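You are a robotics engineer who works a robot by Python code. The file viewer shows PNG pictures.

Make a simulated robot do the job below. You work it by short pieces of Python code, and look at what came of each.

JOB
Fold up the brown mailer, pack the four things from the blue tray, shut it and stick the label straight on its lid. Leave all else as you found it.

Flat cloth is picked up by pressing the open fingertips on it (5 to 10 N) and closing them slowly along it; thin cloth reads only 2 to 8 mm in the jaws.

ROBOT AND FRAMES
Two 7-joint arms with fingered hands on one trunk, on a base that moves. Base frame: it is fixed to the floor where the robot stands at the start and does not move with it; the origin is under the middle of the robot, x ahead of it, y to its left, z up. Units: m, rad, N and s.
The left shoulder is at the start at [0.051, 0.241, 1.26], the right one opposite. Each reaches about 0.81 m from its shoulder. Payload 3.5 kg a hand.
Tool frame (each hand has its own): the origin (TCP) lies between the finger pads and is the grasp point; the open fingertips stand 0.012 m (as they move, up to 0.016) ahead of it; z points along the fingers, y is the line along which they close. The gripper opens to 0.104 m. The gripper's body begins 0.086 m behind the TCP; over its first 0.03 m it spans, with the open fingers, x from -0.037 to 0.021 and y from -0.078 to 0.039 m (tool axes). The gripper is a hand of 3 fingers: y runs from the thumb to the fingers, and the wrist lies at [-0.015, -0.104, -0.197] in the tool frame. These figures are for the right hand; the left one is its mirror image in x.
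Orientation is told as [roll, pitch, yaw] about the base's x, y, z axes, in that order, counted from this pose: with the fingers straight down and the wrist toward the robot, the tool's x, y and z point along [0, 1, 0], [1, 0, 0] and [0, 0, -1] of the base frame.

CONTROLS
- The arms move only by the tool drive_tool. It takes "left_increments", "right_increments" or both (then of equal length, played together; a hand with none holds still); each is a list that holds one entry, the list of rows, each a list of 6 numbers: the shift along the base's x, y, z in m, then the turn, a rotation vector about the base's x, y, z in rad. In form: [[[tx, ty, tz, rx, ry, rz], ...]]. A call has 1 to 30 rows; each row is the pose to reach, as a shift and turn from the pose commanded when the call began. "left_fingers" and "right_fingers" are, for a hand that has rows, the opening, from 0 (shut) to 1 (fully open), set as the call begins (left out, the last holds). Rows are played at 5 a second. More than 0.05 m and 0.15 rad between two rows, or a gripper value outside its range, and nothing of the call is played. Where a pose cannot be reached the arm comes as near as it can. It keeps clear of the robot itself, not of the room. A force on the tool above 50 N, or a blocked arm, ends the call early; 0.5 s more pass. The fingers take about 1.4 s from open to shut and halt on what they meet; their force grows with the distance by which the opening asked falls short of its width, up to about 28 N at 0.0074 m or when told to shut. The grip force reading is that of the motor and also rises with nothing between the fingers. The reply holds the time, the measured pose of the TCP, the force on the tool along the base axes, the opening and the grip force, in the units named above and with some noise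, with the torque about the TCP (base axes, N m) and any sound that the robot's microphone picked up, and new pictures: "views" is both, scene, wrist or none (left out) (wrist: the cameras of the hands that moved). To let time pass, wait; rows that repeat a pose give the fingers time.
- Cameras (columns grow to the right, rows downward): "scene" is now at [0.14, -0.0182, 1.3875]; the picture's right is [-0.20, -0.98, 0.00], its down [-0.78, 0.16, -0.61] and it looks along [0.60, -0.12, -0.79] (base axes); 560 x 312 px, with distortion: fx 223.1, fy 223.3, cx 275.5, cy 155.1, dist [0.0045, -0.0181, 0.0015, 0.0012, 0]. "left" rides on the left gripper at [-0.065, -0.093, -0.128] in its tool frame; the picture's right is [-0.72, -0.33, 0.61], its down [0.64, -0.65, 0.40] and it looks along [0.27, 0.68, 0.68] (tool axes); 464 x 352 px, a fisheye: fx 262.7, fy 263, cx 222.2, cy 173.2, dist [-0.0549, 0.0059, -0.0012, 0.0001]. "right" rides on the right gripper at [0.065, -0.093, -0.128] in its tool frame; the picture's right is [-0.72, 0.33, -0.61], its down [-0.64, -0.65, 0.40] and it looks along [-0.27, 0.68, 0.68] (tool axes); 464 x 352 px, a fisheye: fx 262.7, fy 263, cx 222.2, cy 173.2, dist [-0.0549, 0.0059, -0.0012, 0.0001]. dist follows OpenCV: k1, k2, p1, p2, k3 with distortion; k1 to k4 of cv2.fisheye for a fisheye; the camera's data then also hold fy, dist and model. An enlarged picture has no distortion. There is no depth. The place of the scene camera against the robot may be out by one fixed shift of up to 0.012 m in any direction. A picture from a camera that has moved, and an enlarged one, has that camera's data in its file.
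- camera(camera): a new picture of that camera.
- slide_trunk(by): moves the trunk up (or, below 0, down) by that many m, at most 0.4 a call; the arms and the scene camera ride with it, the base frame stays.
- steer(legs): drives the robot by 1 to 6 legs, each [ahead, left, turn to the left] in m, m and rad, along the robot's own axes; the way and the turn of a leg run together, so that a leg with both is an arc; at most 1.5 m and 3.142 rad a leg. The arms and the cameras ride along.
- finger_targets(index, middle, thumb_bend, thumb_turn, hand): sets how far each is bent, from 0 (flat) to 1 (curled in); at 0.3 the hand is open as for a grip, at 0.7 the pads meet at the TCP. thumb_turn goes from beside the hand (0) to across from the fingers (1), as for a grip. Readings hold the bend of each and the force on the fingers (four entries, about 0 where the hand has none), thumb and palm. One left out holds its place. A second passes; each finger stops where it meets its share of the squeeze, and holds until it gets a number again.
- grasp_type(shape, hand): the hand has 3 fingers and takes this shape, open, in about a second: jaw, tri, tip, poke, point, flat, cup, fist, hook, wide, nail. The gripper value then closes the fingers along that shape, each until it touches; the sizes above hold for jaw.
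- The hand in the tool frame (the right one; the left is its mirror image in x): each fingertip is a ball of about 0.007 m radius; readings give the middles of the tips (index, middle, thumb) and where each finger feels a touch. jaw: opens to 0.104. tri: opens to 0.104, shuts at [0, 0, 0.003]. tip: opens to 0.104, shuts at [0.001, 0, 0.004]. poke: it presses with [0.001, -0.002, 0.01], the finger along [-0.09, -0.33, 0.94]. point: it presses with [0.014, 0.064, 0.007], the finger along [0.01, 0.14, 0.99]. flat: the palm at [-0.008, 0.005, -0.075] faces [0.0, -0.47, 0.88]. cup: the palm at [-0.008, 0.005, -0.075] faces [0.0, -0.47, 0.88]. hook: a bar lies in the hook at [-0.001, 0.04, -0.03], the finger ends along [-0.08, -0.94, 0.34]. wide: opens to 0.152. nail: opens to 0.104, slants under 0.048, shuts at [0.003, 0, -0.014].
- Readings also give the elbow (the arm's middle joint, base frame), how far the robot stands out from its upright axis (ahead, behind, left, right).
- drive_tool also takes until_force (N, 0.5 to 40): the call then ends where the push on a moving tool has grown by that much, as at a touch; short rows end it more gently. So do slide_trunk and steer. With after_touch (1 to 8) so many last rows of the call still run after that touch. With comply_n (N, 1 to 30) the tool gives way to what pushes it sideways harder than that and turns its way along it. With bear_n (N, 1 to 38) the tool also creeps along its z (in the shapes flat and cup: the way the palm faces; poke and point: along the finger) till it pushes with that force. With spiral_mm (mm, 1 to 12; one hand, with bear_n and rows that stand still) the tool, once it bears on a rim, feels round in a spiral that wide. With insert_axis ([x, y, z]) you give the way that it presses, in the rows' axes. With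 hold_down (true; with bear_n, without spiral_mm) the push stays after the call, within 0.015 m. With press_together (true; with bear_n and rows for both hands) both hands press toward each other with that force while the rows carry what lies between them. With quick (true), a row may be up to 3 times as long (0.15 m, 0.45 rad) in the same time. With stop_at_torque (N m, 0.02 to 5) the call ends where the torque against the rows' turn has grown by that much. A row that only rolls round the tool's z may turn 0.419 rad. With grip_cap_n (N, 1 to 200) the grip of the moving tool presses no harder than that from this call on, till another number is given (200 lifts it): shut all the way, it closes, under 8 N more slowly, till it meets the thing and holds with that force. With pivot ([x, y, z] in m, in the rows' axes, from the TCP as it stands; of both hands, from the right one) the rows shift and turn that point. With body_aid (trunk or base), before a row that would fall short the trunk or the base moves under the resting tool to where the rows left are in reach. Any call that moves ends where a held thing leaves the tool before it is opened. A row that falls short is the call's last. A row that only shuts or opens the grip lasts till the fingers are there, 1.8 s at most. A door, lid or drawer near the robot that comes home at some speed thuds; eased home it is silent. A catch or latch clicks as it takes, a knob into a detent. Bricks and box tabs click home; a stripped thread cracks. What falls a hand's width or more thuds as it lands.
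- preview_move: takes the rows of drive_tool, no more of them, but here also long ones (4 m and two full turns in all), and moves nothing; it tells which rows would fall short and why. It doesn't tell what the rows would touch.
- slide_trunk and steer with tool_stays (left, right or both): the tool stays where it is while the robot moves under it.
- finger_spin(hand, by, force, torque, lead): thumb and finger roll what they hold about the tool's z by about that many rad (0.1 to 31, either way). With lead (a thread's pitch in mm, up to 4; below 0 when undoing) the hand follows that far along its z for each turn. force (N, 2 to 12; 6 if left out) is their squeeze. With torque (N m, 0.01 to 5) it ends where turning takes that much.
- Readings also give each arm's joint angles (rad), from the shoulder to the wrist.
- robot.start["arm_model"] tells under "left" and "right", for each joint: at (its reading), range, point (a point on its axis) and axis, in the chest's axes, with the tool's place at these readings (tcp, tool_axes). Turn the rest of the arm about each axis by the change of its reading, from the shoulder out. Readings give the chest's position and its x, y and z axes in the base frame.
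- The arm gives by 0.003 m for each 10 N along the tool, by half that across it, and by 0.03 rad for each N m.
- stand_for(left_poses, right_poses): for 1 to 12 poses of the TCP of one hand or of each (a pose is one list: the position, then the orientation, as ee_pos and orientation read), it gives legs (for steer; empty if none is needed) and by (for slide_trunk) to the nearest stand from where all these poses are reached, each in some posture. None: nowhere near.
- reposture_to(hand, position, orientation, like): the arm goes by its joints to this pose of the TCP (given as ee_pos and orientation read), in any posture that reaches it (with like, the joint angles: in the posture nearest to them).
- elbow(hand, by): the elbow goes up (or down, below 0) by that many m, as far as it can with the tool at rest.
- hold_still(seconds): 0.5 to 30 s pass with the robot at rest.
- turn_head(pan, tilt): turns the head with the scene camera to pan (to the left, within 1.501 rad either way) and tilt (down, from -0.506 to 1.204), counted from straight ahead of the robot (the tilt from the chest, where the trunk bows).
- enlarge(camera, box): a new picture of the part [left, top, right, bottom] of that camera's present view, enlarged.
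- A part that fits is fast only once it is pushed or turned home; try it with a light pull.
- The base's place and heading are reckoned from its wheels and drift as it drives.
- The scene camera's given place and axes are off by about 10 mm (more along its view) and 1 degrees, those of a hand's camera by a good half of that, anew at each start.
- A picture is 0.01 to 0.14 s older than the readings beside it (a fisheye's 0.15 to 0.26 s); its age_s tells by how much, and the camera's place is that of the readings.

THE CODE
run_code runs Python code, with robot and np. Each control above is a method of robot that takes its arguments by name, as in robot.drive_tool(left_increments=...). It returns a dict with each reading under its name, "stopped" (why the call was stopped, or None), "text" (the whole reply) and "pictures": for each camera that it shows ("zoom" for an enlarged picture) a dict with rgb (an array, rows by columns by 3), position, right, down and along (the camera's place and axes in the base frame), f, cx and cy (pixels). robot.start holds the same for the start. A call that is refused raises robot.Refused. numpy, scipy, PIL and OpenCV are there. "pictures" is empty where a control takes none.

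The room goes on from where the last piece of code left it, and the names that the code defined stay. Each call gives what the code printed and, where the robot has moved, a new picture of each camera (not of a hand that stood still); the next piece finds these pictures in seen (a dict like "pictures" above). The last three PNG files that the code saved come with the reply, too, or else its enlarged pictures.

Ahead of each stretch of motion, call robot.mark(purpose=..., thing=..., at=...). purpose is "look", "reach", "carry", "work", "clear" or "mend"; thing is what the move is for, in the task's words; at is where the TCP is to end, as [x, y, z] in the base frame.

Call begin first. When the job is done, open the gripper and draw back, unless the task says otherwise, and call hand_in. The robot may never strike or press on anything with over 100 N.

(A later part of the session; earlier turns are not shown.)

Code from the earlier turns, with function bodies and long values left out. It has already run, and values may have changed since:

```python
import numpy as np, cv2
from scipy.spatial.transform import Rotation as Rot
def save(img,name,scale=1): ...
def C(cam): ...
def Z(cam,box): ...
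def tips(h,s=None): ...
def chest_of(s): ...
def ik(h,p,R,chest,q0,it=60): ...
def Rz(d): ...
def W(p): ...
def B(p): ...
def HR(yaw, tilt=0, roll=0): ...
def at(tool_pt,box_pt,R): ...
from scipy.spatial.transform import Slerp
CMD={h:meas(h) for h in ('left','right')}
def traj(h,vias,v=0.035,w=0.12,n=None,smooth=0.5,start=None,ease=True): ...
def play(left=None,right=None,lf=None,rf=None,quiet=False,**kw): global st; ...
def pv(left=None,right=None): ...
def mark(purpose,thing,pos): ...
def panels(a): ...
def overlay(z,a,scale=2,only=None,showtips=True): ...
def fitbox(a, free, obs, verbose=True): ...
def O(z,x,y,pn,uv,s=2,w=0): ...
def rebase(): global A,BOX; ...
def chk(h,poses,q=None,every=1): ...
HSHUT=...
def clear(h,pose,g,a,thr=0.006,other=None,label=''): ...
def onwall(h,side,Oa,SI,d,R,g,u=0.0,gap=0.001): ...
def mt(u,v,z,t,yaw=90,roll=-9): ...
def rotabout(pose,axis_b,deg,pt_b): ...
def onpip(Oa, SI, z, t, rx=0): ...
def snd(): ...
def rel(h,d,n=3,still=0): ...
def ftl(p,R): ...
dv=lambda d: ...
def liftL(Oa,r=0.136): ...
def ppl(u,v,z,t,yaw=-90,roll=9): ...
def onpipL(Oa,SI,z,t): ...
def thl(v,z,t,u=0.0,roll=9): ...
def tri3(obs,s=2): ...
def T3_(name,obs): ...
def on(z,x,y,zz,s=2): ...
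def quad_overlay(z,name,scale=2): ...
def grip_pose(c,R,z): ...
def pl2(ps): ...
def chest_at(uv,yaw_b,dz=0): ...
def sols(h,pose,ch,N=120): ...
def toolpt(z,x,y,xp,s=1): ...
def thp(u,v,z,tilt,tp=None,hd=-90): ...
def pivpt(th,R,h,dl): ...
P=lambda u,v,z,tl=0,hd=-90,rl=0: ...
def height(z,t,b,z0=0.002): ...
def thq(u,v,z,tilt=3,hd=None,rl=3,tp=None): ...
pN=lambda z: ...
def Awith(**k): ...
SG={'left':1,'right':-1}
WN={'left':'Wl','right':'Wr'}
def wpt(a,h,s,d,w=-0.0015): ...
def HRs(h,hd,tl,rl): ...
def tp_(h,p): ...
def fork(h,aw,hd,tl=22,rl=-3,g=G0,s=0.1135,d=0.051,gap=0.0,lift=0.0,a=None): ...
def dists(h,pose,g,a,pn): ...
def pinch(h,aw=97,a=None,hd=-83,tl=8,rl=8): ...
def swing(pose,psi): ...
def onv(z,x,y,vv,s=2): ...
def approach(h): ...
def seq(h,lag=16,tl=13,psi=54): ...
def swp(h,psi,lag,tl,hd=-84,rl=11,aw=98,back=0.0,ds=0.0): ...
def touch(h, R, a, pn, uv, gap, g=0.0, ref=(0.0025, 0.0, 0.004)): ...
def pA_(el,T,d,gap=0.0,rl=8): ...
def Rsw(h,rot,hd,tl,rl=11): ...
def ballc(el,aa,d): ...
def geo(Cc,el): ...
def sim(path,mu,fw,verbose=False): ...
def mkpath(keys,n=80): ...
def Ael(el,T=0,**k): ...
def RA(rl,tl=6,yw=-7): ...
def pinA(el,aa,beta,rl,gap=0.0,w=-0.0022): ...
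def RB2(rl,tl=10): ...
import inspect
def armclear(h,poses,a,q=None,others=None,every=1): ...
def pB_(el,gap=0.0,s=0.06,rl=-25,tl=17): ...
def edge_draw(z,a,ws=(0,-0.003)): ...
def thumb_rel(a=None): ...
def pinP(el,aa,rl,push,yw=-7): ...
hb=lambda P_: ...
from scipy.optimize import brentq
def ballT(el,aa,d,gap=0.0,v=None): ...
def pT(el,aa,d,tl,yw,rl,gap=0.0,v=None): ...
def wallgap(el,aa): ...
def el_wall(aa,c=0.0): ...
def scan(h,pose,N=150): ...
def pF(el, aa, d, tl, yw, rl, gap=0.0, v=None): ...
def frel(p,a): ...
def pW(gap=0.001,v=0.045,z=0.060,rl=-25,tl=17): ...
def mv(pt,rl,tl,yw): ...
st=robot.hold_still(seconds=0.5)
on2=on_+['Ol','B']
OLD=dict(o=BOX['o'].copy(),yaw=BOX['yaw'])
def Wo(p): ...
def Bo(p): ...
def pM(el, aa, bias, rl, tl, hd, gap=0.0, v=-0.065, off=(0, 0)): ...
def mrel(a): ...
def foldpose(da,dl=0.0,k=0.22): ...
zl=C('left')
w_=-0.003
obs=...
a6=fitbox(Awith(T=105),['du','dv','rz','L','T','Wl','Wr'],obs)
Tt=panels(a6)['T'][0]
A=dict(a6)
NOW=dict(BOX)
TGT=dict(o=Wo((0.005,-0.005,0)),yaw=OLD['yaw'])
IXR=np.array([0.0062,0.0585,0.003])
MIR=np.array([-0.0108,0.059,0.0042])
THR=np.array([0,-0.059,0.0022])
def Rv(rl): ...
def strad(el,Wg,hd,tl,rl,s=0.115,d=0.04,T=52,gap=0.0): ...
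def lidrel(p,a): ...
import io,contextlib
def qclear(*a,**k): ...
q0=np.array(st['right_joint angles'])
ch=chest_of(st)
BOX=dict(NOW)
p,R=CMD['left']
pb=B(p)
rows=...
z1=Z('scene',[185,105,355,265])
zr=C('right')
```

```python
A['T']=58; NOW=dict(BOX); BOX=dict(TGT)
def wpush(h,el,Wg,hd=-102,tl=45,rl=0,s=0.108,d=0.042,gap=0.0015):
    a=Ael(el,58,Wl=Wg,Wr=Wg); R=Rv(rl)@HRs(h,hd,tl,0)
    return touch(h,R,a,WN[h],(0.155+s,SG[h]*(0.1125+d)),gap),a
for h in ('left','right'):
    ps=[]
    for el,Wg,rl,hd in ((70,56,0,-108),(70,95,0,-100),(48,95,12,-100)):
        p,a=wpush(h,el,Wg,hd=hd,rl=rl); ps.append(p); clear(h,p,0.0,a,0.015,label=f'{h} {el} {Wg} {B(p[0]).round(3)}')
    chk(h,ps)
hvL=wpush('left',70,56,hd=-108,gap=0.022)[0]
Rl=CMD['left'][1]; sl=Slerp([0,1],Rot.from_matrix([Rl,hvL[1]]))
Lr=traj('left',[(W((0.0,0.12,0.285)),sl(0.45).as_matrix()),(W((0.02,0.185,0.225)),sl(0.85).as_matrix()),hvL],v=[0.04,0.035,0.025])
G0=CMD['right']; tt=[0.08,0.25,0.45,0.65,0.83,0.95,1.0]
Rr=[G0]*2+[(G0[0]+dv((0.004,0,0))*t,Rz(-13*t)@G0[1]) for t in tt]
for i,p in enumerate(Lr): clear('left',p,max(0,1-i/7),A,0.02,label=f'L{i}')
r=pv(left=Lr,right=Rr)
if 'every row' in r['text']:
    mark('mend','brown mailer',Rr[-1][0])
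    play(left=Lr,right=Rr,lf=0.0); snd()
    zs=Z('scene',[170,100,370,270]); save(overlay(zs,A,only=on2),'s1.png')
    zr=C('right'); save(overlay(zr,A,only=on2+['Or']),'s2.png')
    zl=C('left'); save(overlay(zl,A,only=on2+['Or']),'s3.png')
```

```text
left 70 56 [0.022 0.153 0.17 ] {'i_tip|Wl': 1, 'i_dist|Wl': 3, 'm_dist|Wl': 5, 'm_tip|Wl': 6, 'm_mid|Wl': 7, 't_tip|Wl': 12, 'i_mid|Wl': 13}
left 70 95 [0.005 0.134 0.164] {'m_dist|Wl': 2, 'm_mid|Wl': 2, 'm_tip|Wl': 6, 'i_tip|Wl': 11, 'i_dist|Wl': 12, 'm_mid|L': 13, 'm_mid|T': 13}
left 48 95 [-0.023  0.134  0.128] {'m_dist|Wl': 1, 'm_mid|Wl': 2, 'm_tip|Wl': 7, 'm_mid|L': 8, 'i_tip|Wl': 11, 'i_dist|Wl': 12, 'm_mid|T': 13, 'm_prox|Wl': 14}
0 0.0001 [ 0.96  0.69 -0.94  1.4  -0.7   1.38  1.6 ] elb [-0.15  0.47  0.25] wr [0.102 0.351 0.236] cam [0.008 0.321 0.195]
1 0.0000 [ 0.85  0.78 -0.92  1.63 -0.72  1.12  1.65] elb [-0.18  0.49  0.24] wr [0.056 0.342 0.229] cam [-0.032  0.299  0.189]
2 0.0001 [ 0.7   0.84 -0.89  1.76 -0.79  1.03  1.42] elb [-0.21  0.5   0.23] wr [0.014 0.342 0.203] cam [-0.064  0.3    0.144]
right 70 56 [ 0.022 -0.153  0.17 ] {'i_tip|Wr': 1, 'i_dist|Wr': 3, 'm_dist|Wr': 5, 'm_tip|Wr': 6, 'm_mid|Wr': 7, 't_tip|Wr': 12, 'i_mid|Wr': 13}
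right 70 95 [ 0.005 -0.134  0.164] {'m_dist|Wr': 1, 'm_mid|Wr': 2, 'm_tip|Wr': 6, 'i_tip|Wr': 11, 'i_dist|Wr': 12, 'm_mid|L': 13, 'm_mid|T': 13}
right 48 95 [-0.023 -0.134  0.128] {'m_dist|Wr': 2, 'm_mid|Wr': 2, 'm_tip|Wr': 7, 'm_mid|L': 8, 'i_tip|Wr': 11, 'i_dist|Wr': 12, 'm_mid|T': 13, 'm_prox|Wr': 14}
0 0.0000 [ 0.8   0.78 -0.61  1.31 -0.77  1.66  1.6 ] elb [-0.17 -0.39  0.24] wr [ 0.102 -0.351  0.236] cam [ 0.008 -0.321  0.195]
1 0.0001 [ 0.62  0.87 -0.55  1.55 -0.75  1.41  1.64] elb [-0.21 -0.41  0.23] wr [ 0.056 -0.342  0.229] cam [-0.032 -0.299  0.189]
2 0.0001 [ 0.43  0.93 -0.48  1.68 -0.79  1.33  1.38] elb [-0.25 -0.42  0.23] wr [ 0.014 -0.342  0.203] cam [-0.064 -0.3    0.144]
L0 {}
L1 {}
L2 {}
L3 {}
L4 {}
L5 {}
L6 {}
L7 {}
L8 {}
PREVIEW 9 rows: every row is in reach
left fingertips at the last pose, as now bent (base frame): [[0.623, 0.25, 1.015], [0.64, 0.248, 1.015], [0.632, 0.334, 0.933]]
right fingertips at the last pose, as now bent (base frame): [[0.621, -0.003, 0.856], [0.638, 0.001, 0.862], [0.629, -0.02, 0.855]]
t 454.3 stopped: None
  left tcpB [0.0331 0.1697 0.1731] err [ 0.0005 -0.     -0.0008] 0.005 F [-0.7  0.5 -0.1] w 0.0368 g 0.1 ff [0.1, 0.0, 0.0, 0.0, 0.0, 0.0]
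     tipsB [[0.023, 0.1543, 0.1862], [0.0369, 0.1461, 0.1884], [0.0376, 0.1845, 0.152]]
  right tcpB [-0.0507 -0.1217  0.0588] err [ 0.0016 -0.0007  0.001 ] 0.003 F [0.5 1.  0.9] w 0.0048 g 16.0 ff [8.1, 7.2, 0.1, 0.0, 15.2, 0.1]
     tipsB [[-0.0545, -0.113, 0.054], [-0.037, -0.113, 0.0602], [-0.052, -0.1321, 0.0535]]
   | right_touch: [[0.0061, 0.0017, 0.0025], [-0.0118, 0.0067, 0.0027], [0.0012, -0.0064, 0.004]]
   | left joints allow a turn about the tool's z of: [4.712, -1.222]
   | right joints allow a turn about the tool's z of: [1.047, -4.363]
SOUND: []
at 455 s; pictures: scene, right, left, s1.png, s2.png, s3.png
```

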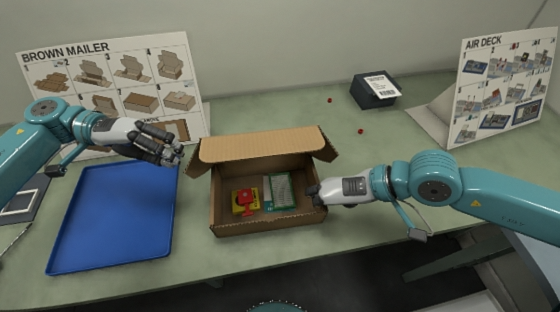

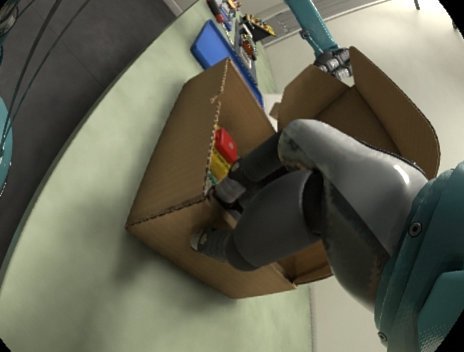

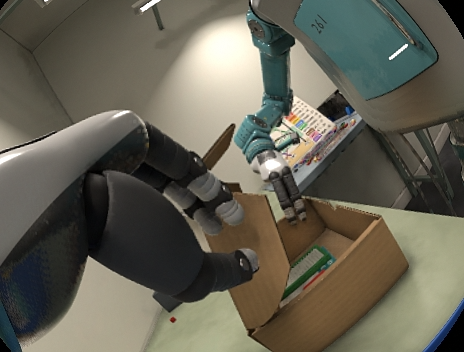

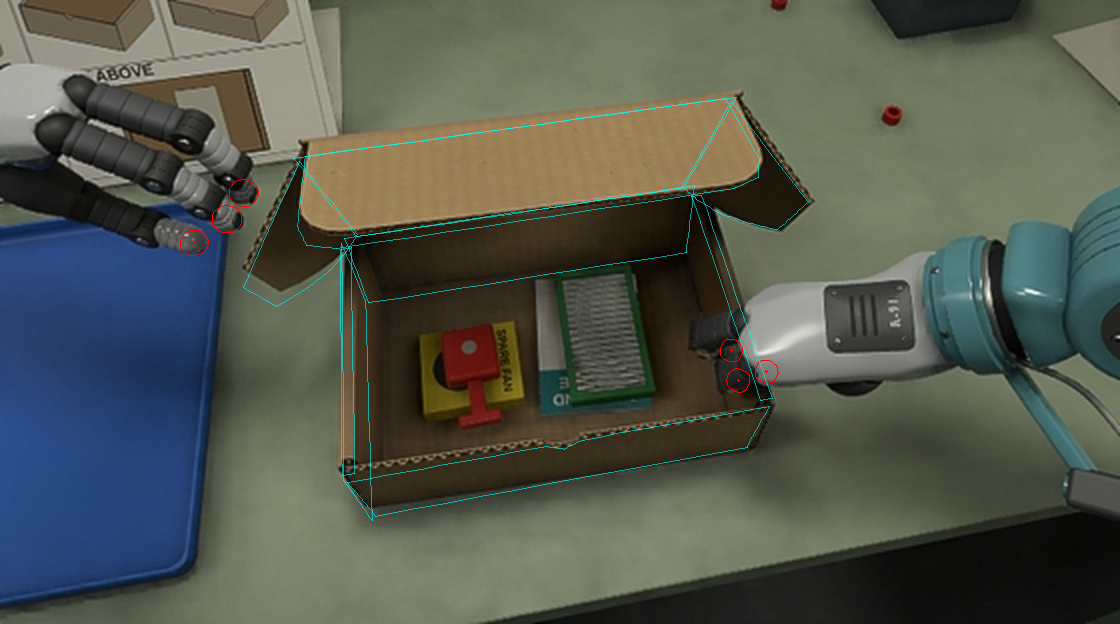

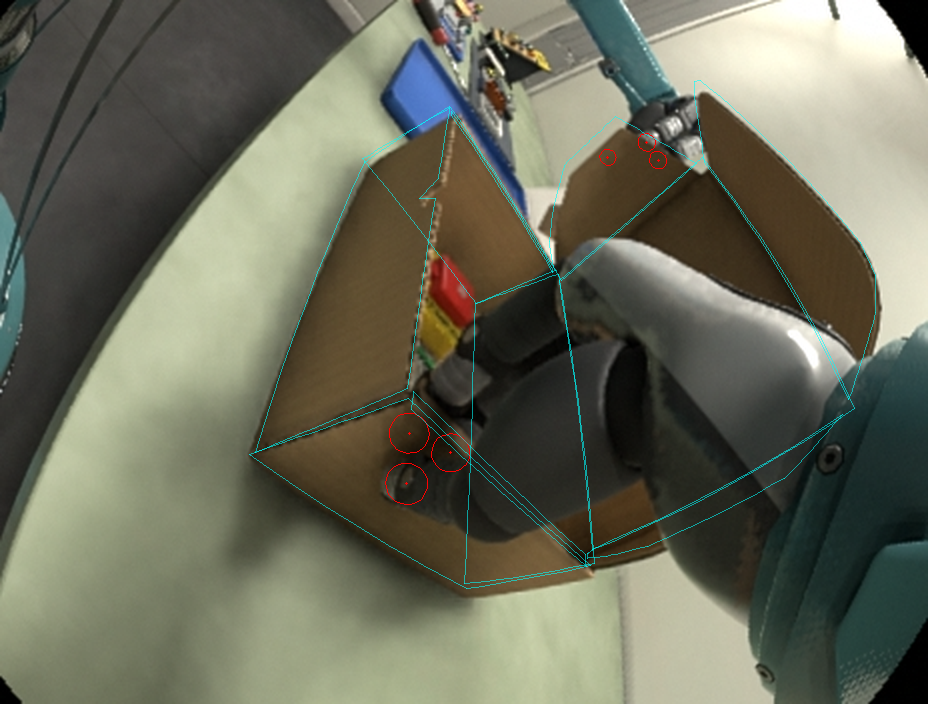

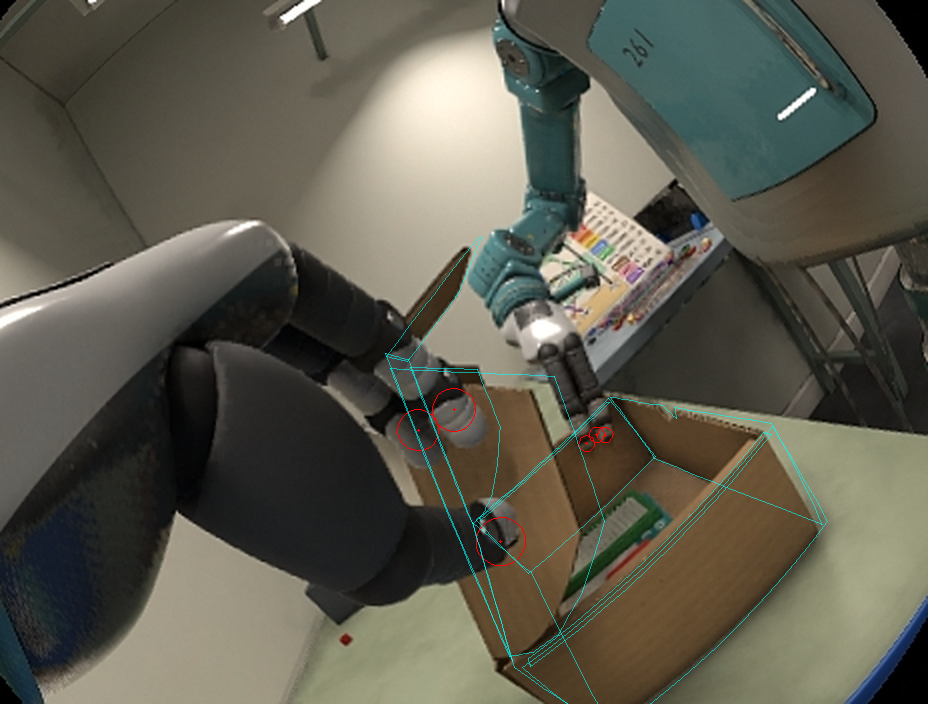

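```python
w_=-0.003
obs=[O(zs,300,142,'L',(0.3085,0.1125),w=w_),O(zs,741,93,'L',(0.3085,-0.1125),w=w_),O(zs,245,269,'Wl',(0.2788,0.178),w=-0.0015),O(zs,812,201,'Wr',(0.2788,-0.178),w=-0.0015),O(zs,281,291,'Wl',(0.2217,0.178)),O(zs,779,231,'Wr',(0.2217,-0.178)),
O(zs,347,467,'F',(-0.154,0.1205)),O(zs,770,402,'F',(-0.154,-0.1205)),O(zs,337,231,'T',(0.378,0.089)),O(zs,733,188,'T',(0.378,-0.089)),
O(zr,453,115,'F',(-0.154,0.1205)),O(zr,708,92,'T',(0.378,0.089)),O(zl,530,390,'Wl',(0.2788,0.178),w=w_),O(zl,577,537,'Wl',(0.2217,0.178),w=w_),O(zl,469,246,'T',(0.378,0.089))]
a7=fitbox(A,['du','dv','rz','L','T','Wl','Wr'],obs); A=dict(a7); rebase(); EL=180-A['B']-A['L']; print('el',EL)
def wpush(h,el,Wg,hd=-102,tl=60,rl=0,s=0.108,d=0.042,gap=0.0015):
    a=Ael(el,A['T'],Wl=Wg,Wr=Wg); R=Rv(rl)@HRs(h,hd,tl,0)
    return touch(h,R,a,WN[h],(0.155+s,SG[h]*(0.1125+d)),gap),a
p,R=CMD['right']; pb=B(p)
Ra=[(p,R)]*2+[(W(pb+d),R) for d in ((0,0,0.008),(-0.003,-0.002,0.026),(-0.006,-0.012,0.045),(-0.006,-0.04,0.056))]
hvR=wpush('right',EL,56,hd=-108,gap=0.012)[0]; hvL=wpush('left',EL,56,hd=-108,gap=0.012)[0]
sl=Slerp([0,1],Rot.from_matrix([R,hvR[1]]))
Rb=traj('right',[(W((-0.035,-0.205,0.13)),sl(0.4).as_matrix()),(W((0.02,-0.205,0.16)),sl(0.8).as_matrix()),hvR],v=[0.035,0.03,0.02],w=0.13,start=Ra[-1])
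for i,q_ in enumerate(Ra+Rb): clear('right',q_,0.38 if i<8 else 0.15,A,0.012,label=f'R{i}')
r=pv(right=Ra+Rb)
if 'every row' in r['text']:
    mark('clear','brown mailer',Ra[-1][0]); play(right=Ra,rf=0.38,grip_cap_n=200); snd()
    if not st['stopped']:
        mark('reach','wings of the mailer lid',hvR[0])
        Lb=traj('left',[hvL],n=len(Rb)); play(left=Lb,right=Rb,lf=0.0,rf=0.0,grip_cap_n=200)
    zs=Z('scene',[170,100,370,270]); save(overlay(zs,A,only=on2),'s1.png')
    zr=C('right'); save(overlay(zr,A,only=on2+['Or']),'s2.png')
    zl=C('left'); save(overlay(zl,A,only=on2+['Or']),'s3.png')
```

```text
{'du': 0.0042, 'dv': -0.0023, 'rz': -1.728, 'L': 24.7267, 'T': 57.3331, 'Wl': 54.3462, 'Wr': 57.892} res mm [1.  1.8 0.5 0.5 0.7 0.5 0.9 2.1 1.2 2.4 2.1 1.7 2.  2.1 0.3]
el 69.46189999999999
R0 {}
R1 {}
R2 {}
R3 {}
R4 {}
R5 {}
R6 {}
R7 {}
R8 {}
R9 {}
R10 {}
R11 {}
R12 {}
R13 {}
R14 {}
R15 {'i_tip|Wr': 11}
PREVIEW 16 rows: every row is in reach
right fingertips at the last pose, as now bent (base frame): [[0.703, -0.028, 0.976], [0.718, -0.018, 0.979], [0.713, -0.034, 0.96]]
t 458.4 stopped: None
  left tcpB [0.0238 0.1729 0.1733] err [ 0.0004  0.0002 -0.0003] 0.002 F [ 0.6  0.7 -0.5] w 0.0 g 28.3 ff [0.1, 0.0, 0.0, 0.1, 0.0, 0.1]
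     tipsB [[0.0174, 0.17, 0.1723], [0.0323, 0.1678, 0.1718], [0.0246, 0.1746, 0.1709]]
  right tcpB [-0.0593 -0.1596  0.1149] err [-0.001   0.001   0.0007] 0.004 F [-0.2 -0.3  0.3] w 0.0382 g 0.1 ff [0.0, 0.0, 0.0, 0.0, 0.0, 0.0]
     tipsB [[-0.0596, -0.1325, 0.1155], [-0.0435, -0.1351, 0.1194], [-0.0625, -0.1862, 0.1064]]
   | right joints allow a turn about the tool's z of: [0.0, -3.316]
SOUND: []
t 460.9 stopped: None
  left tcpB [0.0255 0.16   0.1702] err [-0.0003 -0.0007 -0.0001] 0.004 F [-0.1  0.   0.2] w 0.0 g 27.8 ff [0.1, 0.0, 0.0, 0.0, 0.1, 0.0]
     tipsB [[0.019, 0.1571, 0.1704], [0.0337, 0.1543, 0.1694], [0.0261, 0.161, 0.1674]]
  right tcpB [ 0.0254 -0.1602  0.17  ] err [-0.0004  0.0005 -0.0003] 0.006 F [1.  0.2 0.2] w 0.0001 g 28.3 ff [0.0, 0.1, 0.1, 0.0, 0.1, 0.1]
     tipsB [[0.0184, -0.1557, 0.1723], [0.0348, -0.1547, 0.1687], [0.0263, -0.1591, 0.1692]]
   | left joints allow a turn about the tool's z of: [4.538, -1.396]
   | right joints allow a turn about the tool's z of: [1.571, -0.349]
at 461 s; pictures: scene, right, left, s1.png, s2.png, s3.png
```

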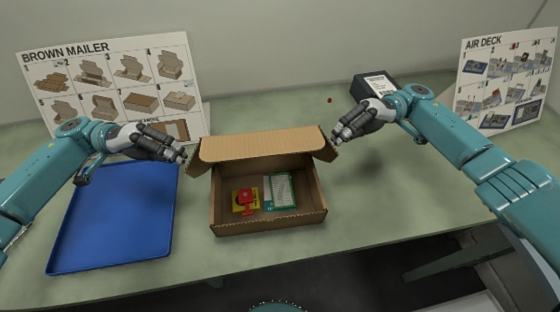

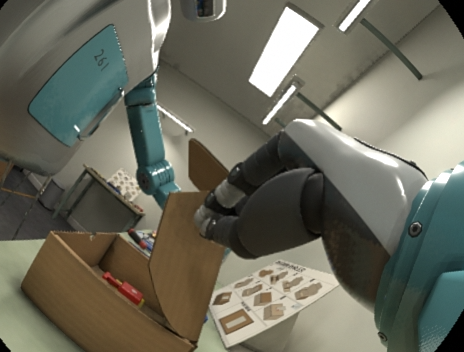

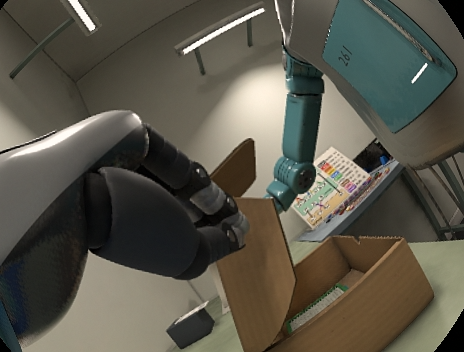

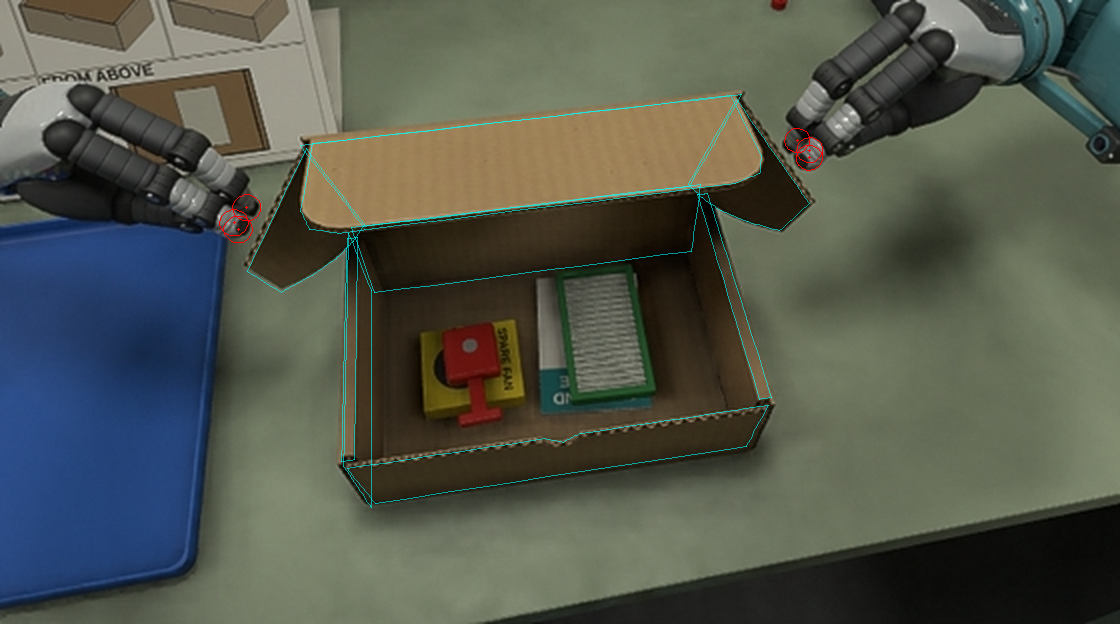

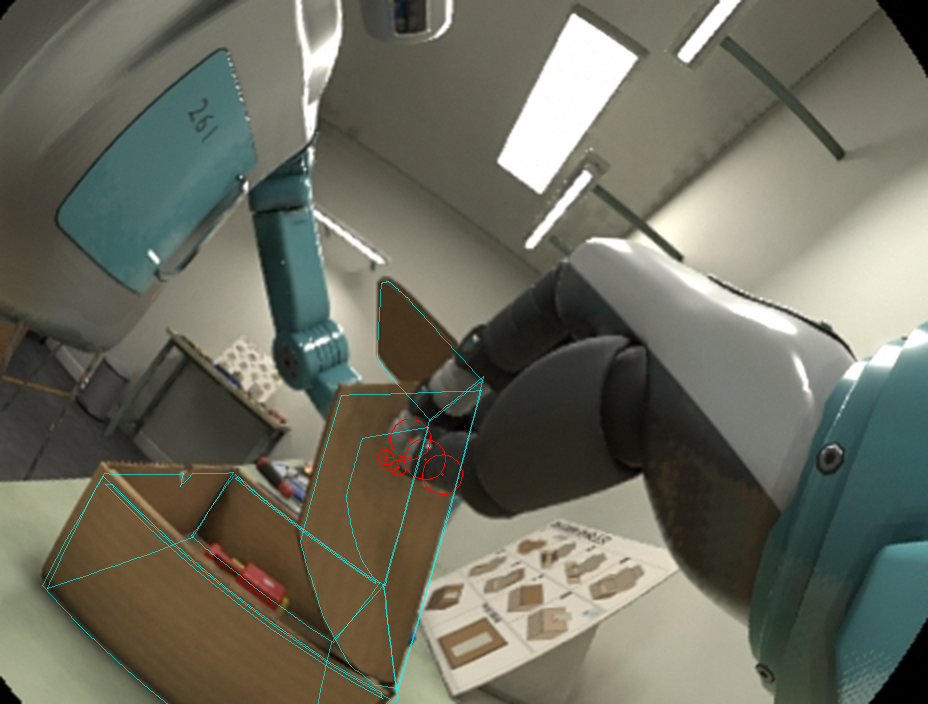

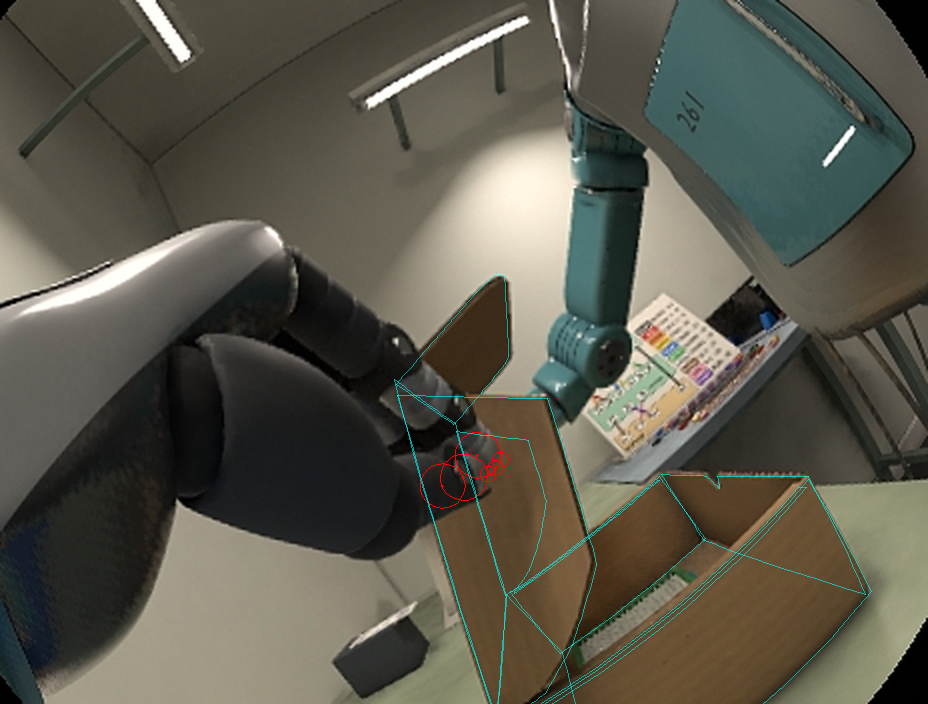

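```python
KW=[(56,-108,0.045,0.005),(60,-107,0.045,0.0015),(68,-106,0.044,0.0015),(77,-104,0.043,0.0015),(86,-102,0.042,0.001),(93,-100,0.041,0.0005),(96,-100,0.041,0.0005)]
RW={h:[wpush(h,EL,Wg,hd=hd,d=d,gap=g)[0] for Wg,hd,d,g in KW] for h in ('left','right')}
for h in RW: clear(h,RW[h][-1],0.0,Ael(EL,57,Wl=96,Wr=96),0.015,label=str(B(RW[h][-1][0]).round(4)))
r=pv(**RW)
if 'every row' in r['text']:
    mark('work','wings of the mailer lid',RW['right'][-1][0])
    play(**RW); snd(); a=Ael(EL,57,Wl=94,Wr=94)
    zs=Z('scene',[185,110,355,255]); save(overlay(zs,a,only=on2),'s1.png')
    zr=C('right'); save(overlay(zr,a,only=on2+['Or']),'s2.png')
    zl=C('left'); save(overlay(zl,a,only=on2+['Or']),'s3.png')
```

```text
[0.005  0.128  0.1627] {'m_tip|Wl': 1, 'm_dist|Wl': 1, 'm_mid|Wl': 3, 'i_tip|Wl': 6, 'i_dist|Wl': 8, 't_tip|Wl': 13, 'm_mid|L': 14}
[ 0.005  -0.128   0.1627] {'m_tip|Wr': 1, 'm_dist|Wr': 1, 'm_mid|Wr': 3, 'i_tip|Wr': 6, 'i_dist|Wr': 8, 't_tip|Wr': 13, 'm_mid|L': 14}
PREVIEW 7 rows: every row is in reach
left fingertips at the last pose, as now bent (base frame): [[0.618, 0.24, 0.966], [0.633, 0.243, 0.964], [0.623, 0.246, 0.962]]
right fingertips at the last pose, as now bent (base frame): [[0.677, -0.001, 0.967], [0.693, 0.001, 0.964], [0.686, -0.003, 0.964]]
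t 462.7 stopped: None
  left tcpB [0.0053 0.1287 0.1631] err [0.0003 0.0006 0.0004] 0.004 F [-0.1  0.4  0.5] w 0.0 g 27.4 ff [0.0, 0.0, 0.0, 0.0, 0.1, 0.1]
     tipsB [[-0.0007, 0.125, 0.1633], [0.0143, 0.1241, 0.1623], [0.0058, 0.1298, 0.1603]]
  right tcpB [ 0.0063 -0.129   0.1625] err [ 0.0012 -0.001  -0.0002] 0.007 F [ 0.5 -2.1 -0.1] w 0.0001 g 28.1 ff [0.0, 0.0, 0.0, 0.1, 0.0, 0.1]
     tipsB [[-0.0013, -0.1246, 0.1649], [0.0137, -0.1239, 0.1619], [0.0047, -0.128, 0.1623]]
   | left joints allow a turn about the tool's z of: [4.712, -1.396]
   | right joints allow a turn about the tool's z of: [1.396, -4.538]
SOUND: []
at 463 s; pictures: scene, right, left, s1.png, s2.png, s3.png
```

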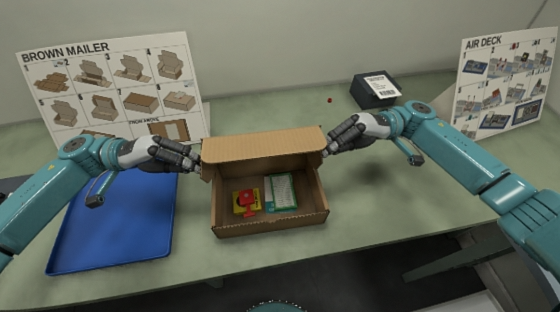

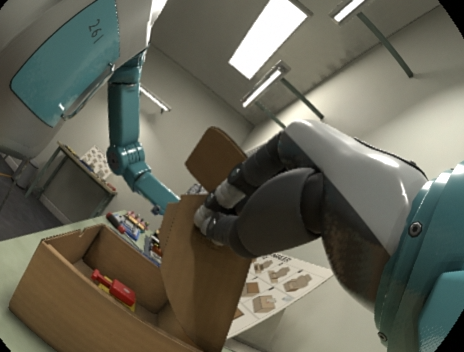

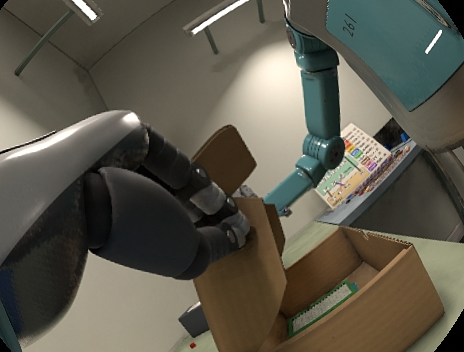

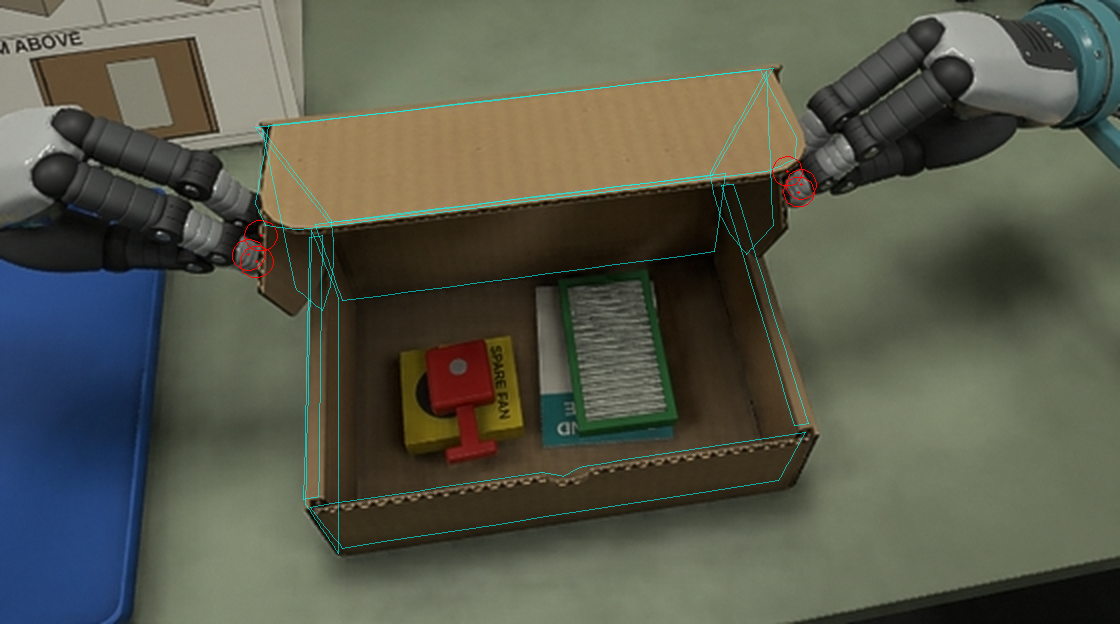

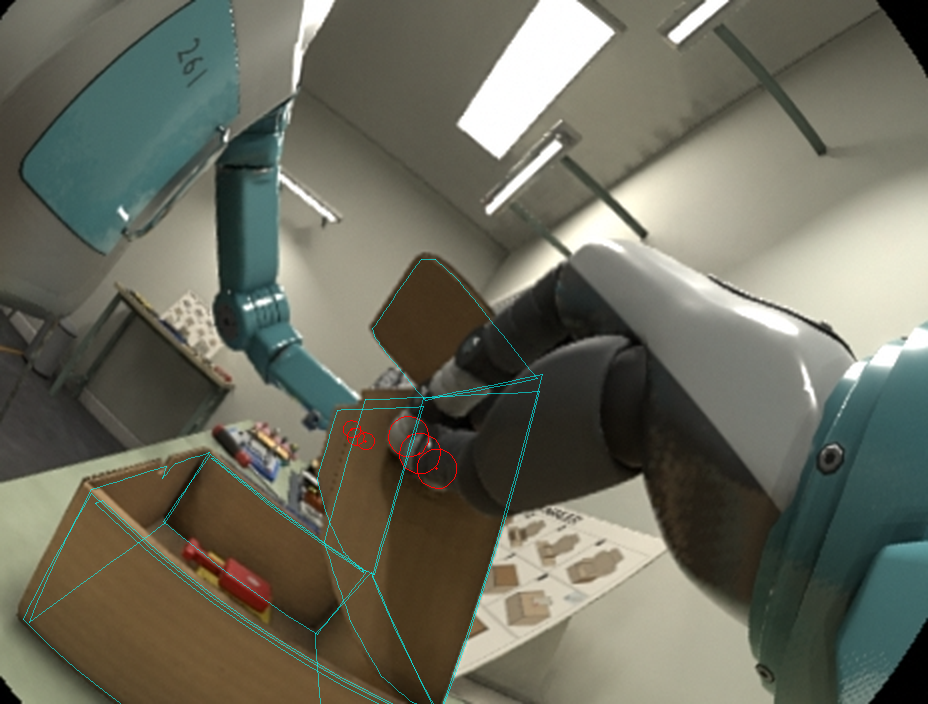

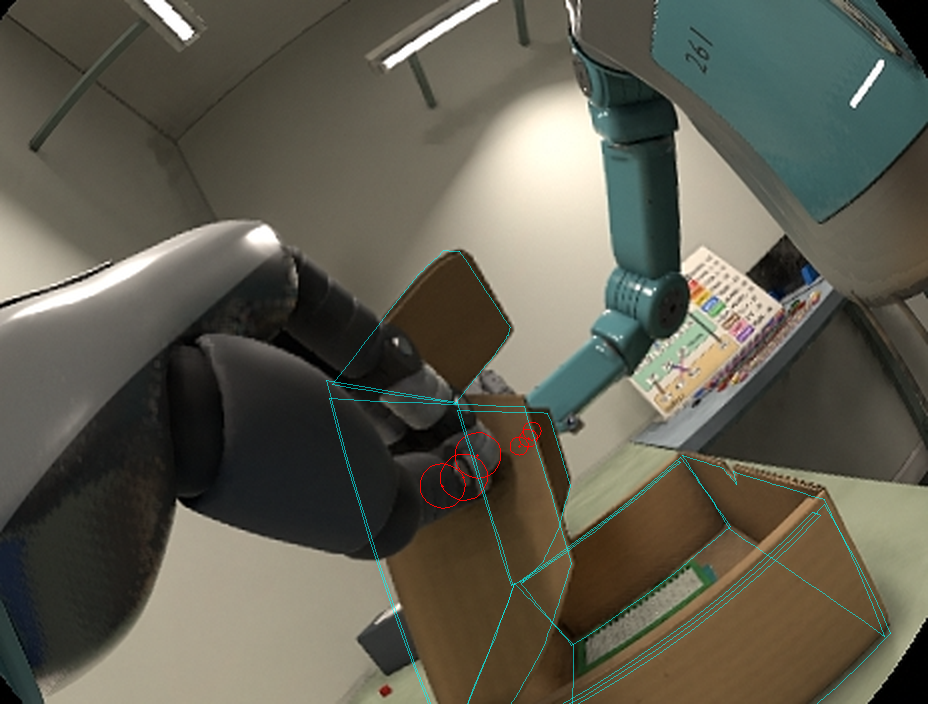

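```python
RW={h:[(CMD[h][0]+dv((0,-SG[h]*x*k,0)),CMD[h][1]) for x in (0.4,0.8,1,1,1)] for h,k in (('left',0.008),('right',0.0065))}
play(**RW); snd(); a=Ael(EL,57,Wl=94,Wr=94)
zs=Z('scene',[185,110,355,255]); save(overlay(zs,a,only=on2),'s1.png')
zr=C('right'); save(overlay(zr,a,only=on2+['Or']),'s2.png')
zl=C('left'); save(overlay(zl,a,only=on2+['Or']),'s3.png')
```

```text
t 463.8 stopped: None
  left tcpB [0.0057 0.1205 0.1631] err [0.0005 0.0002 0.0002] 0.002 F [-0.   2.8  0. ] w 0.0 g 28.1 ff [0.1, 1.4, 0.0, 0.0, 0.1, 0.1]
     tipsB [[-0.0003, 0.1167, 0.1633], [0.0149, 0.117, 0.162], [0.0062, 0.1215, 0.1603]]
  right tcpB [ 0.0051 -0.1214  0.1628] err [0.0001 0.0002 0.0001] 0.007 F [-0.1 -2.6 -0.5] w 0.0001 g 28.1 ff [0.1, 0.0, 0.0, 0.0, 0.0, 0.0]
     tipsB [[-0.0024, -0.1169, 0.1652], [0.0119, -0.1172, 0.1609], [0.0036, -0.1203, 0.1626]]
   | left_mean force: [-0.95, 2.61, 0.26]
   | left_touch: [-, [0.0107, 0.0198, 0.0002], -]
   | right_mean force: [0.76, -2.66, -0.03]
   | left joints allow a turn about the tool's z of: [4.712, -2.269]
   | right joints allow a turn about the tool's z of: [1.396, -4.538]
SOUND: []
at 464 s; pictures: scene, right, left, s1.png, s2.png, s3.png
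```

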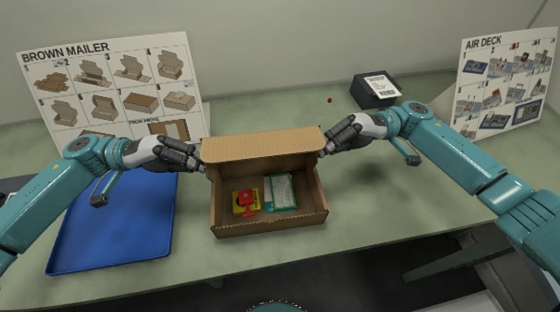

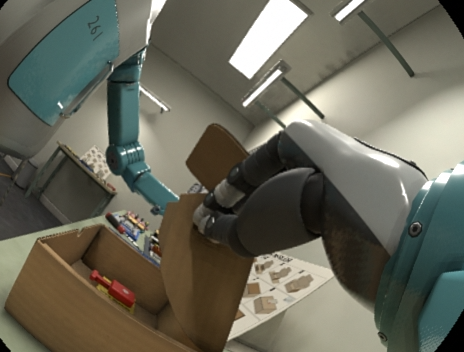

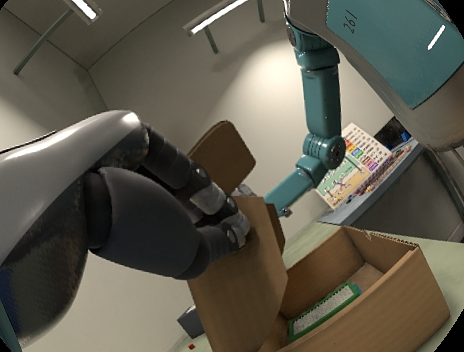

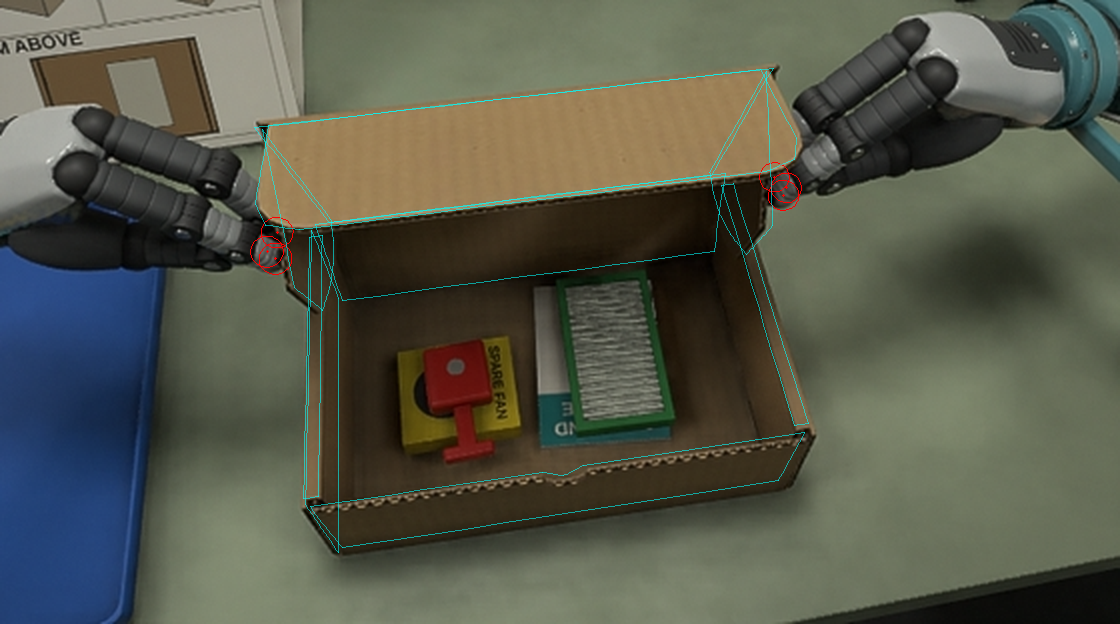

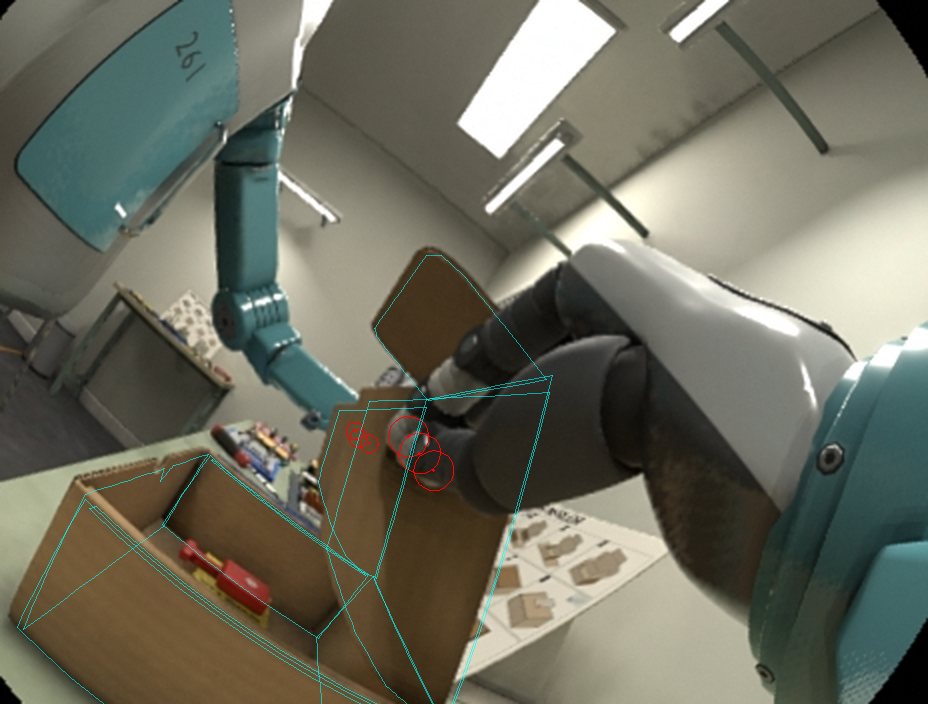

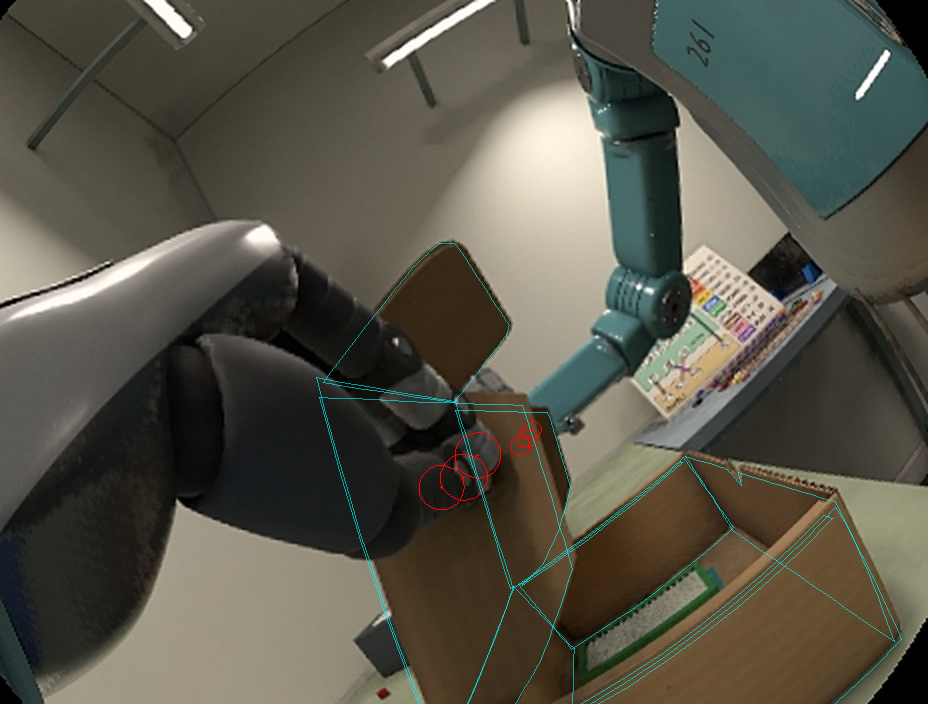

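```python
S0={h:CMD[h] for h in CMD}; CT=np.array([0.003,0.004,0.009])
def swing(h,dl,out=0.0,k=0.42):
    p,R=S0[h]; c=CT*[SG[h],1,1]; pin=p+R@c; h0=W((0.0832,0,0.074)); h0=h0+dv((0,1,0))*((pin-h0)@dv((0,1,0)))
    R2=Rv(k*dl)@R; return (h0+Rv(dl)@(pin-h0)-R2@c+dv((0,SG[h]*out,0)),R2)
dls=[2,6,11,17,23,29,34,37]
RW={h:[swing(h,d) for d in dls] for h in CMD}
for h in RW:
    clear(h,RW[h][-1],0.0,Ael(EL-37,57,Wl=95,Wr=95),0.015,label=str(B(RW[h][-1][0]).round(4))); chk(h,RW[h][-1:])
r=pv(**RW)
if 'every row' in r['text']:
    mark('work','lid of the mailer',RW['right'][-1][0])
    play(**{h:RW[h][:4] for h in RW}); snd(); a=Ael(EL-17,57,Wl=94,Wr=94)
    zs=Z('scene',[185,110,355,255]); save(overlay(zs,a,only=on2),'s1.png')
    zr=C('right'); save(overlay(zr,a,only=on2+['Or']),'s2.png')
    zl=C('left'); save(overlay(zl,a,only=on2+['Or']),'s3.png')
```

```text
[-0.0325  0.1203  0.0986] {'m_tip|Wl': -7, 'm_dist|Wl': -7, 'm_mid|Wl': -6, 'i_tip|Wl': -3, 'i_dist|Wl': -1, 'm_mid|L': 1, 't_tip|Wl': 4, 't_tip|Sl': 8, 't_dist|Sl': 9, 't_dist|Wl': 9, 'i_mid|Wl': 9, 't_tip|Ol': 10, 't_tip|Il': 10, 't_dist|Ol': 11, 't_tip|eFl': 12, 'm_prox|Wl': 12, 'm_dist|L': 13, 't_dist|Il': 13, 'm_prox|L': 14, 'm_mid|T': 14, 't_dist|eFl': 14}
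0 0.0000 [ 0.6   0.64 -0.81  1.45 -0.67  1.29  1.12] elb [-0.23  0.45  0.19] wr [0.017 0.337 0.121] cam [-0.063  0.287  0.073]
[-0.0325 -0.1215  0.0984] {'m_dist|Wr': -7, 'm_tip|Wr': -6, 'm_mid|Wr': -5, 'i_tip|Wr': -2, 'i_dist|Wr': 0, 'm_mid|L': 2, 't_tip|Wr': 6, 't_tip|Sr': 8, 't_dist|Sr': 9, 't_tip|Or': 10, 't_tip|Ir': 10, 't_dist|Wr': 10, 'i_mid|Wr': 10, 't_dist|Or': 11, 't_tip|eFr': 12, 'm_dist|L': 13, 't_dist|Ir': 13, 'm_prox|Wr': 13, 't_dist|eFr': 14, 'm_prox|L': 15, 'm_mid|T': 15}
0 0.0000 [ 0.36  0.76 -0.45  1.45 -0.69  1.5   1.13] elb [-0.25 -0.4   0.19] wr [ 0.017 -0.339  0.121] cam [-0.063 -0.288  0.073]
PREVIEW 8 rows: every row is in reach
left fingertips at the last pose, as now bent (base frame): [[0.583, 0.223, 0.899], [0.598, 0.227, 0.902], [0.59, 0.229, 0.898]]
right fingertips at the last pose, as now bent (base frame): [[0.638, -0.004, 0.9], [0.654, -0.001, 0.901], [0.646, -0.006, 0.9]]
t 465.1 stopped: None
  left tcpB [-0.0175  0.121   0.1358] err [-0.0003  0.0007 -0.0006] 0.005 F [0.  1.3 1.9] w 0.0 g 27.9 ff [0.0, 1.1, 0.0, 0.0, 0.1, 0.1]
     tipsB [[-0.0235, 0.1173, 0.1352], [-0.0082, 0.1176, 0.1359], [-0.0167, 0.1221, 0.1331]]
  right tcpB [-0.0163 -0.1231  0.1352] err [ 0.0011 -0.0016 -0.0011] 0.004 F [-0.2 -2.4 -0.4] w 0.0001 g 27.9 ff [0.0, 0.0, 0.1, 0.0, 0.0, 0.0]
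     tipsB [[-0.0241, -0.1187, 0.1366], [-0.0085, -0.1183, 0.1352], [-0.0179, -0.1221, 0.1348]]
   | left_touch: [-, [0.0102, 0.0194, 0.0004], -]
   | left joints allow a turn about the tool's z of: [6.283, -4.887]
   | right joints allow a turn about the tool's z of: [1.571, -4.363]
SOUND: []
at 465 s; pictures: scene, right, left, s1.png, s2.png, s3.png
```

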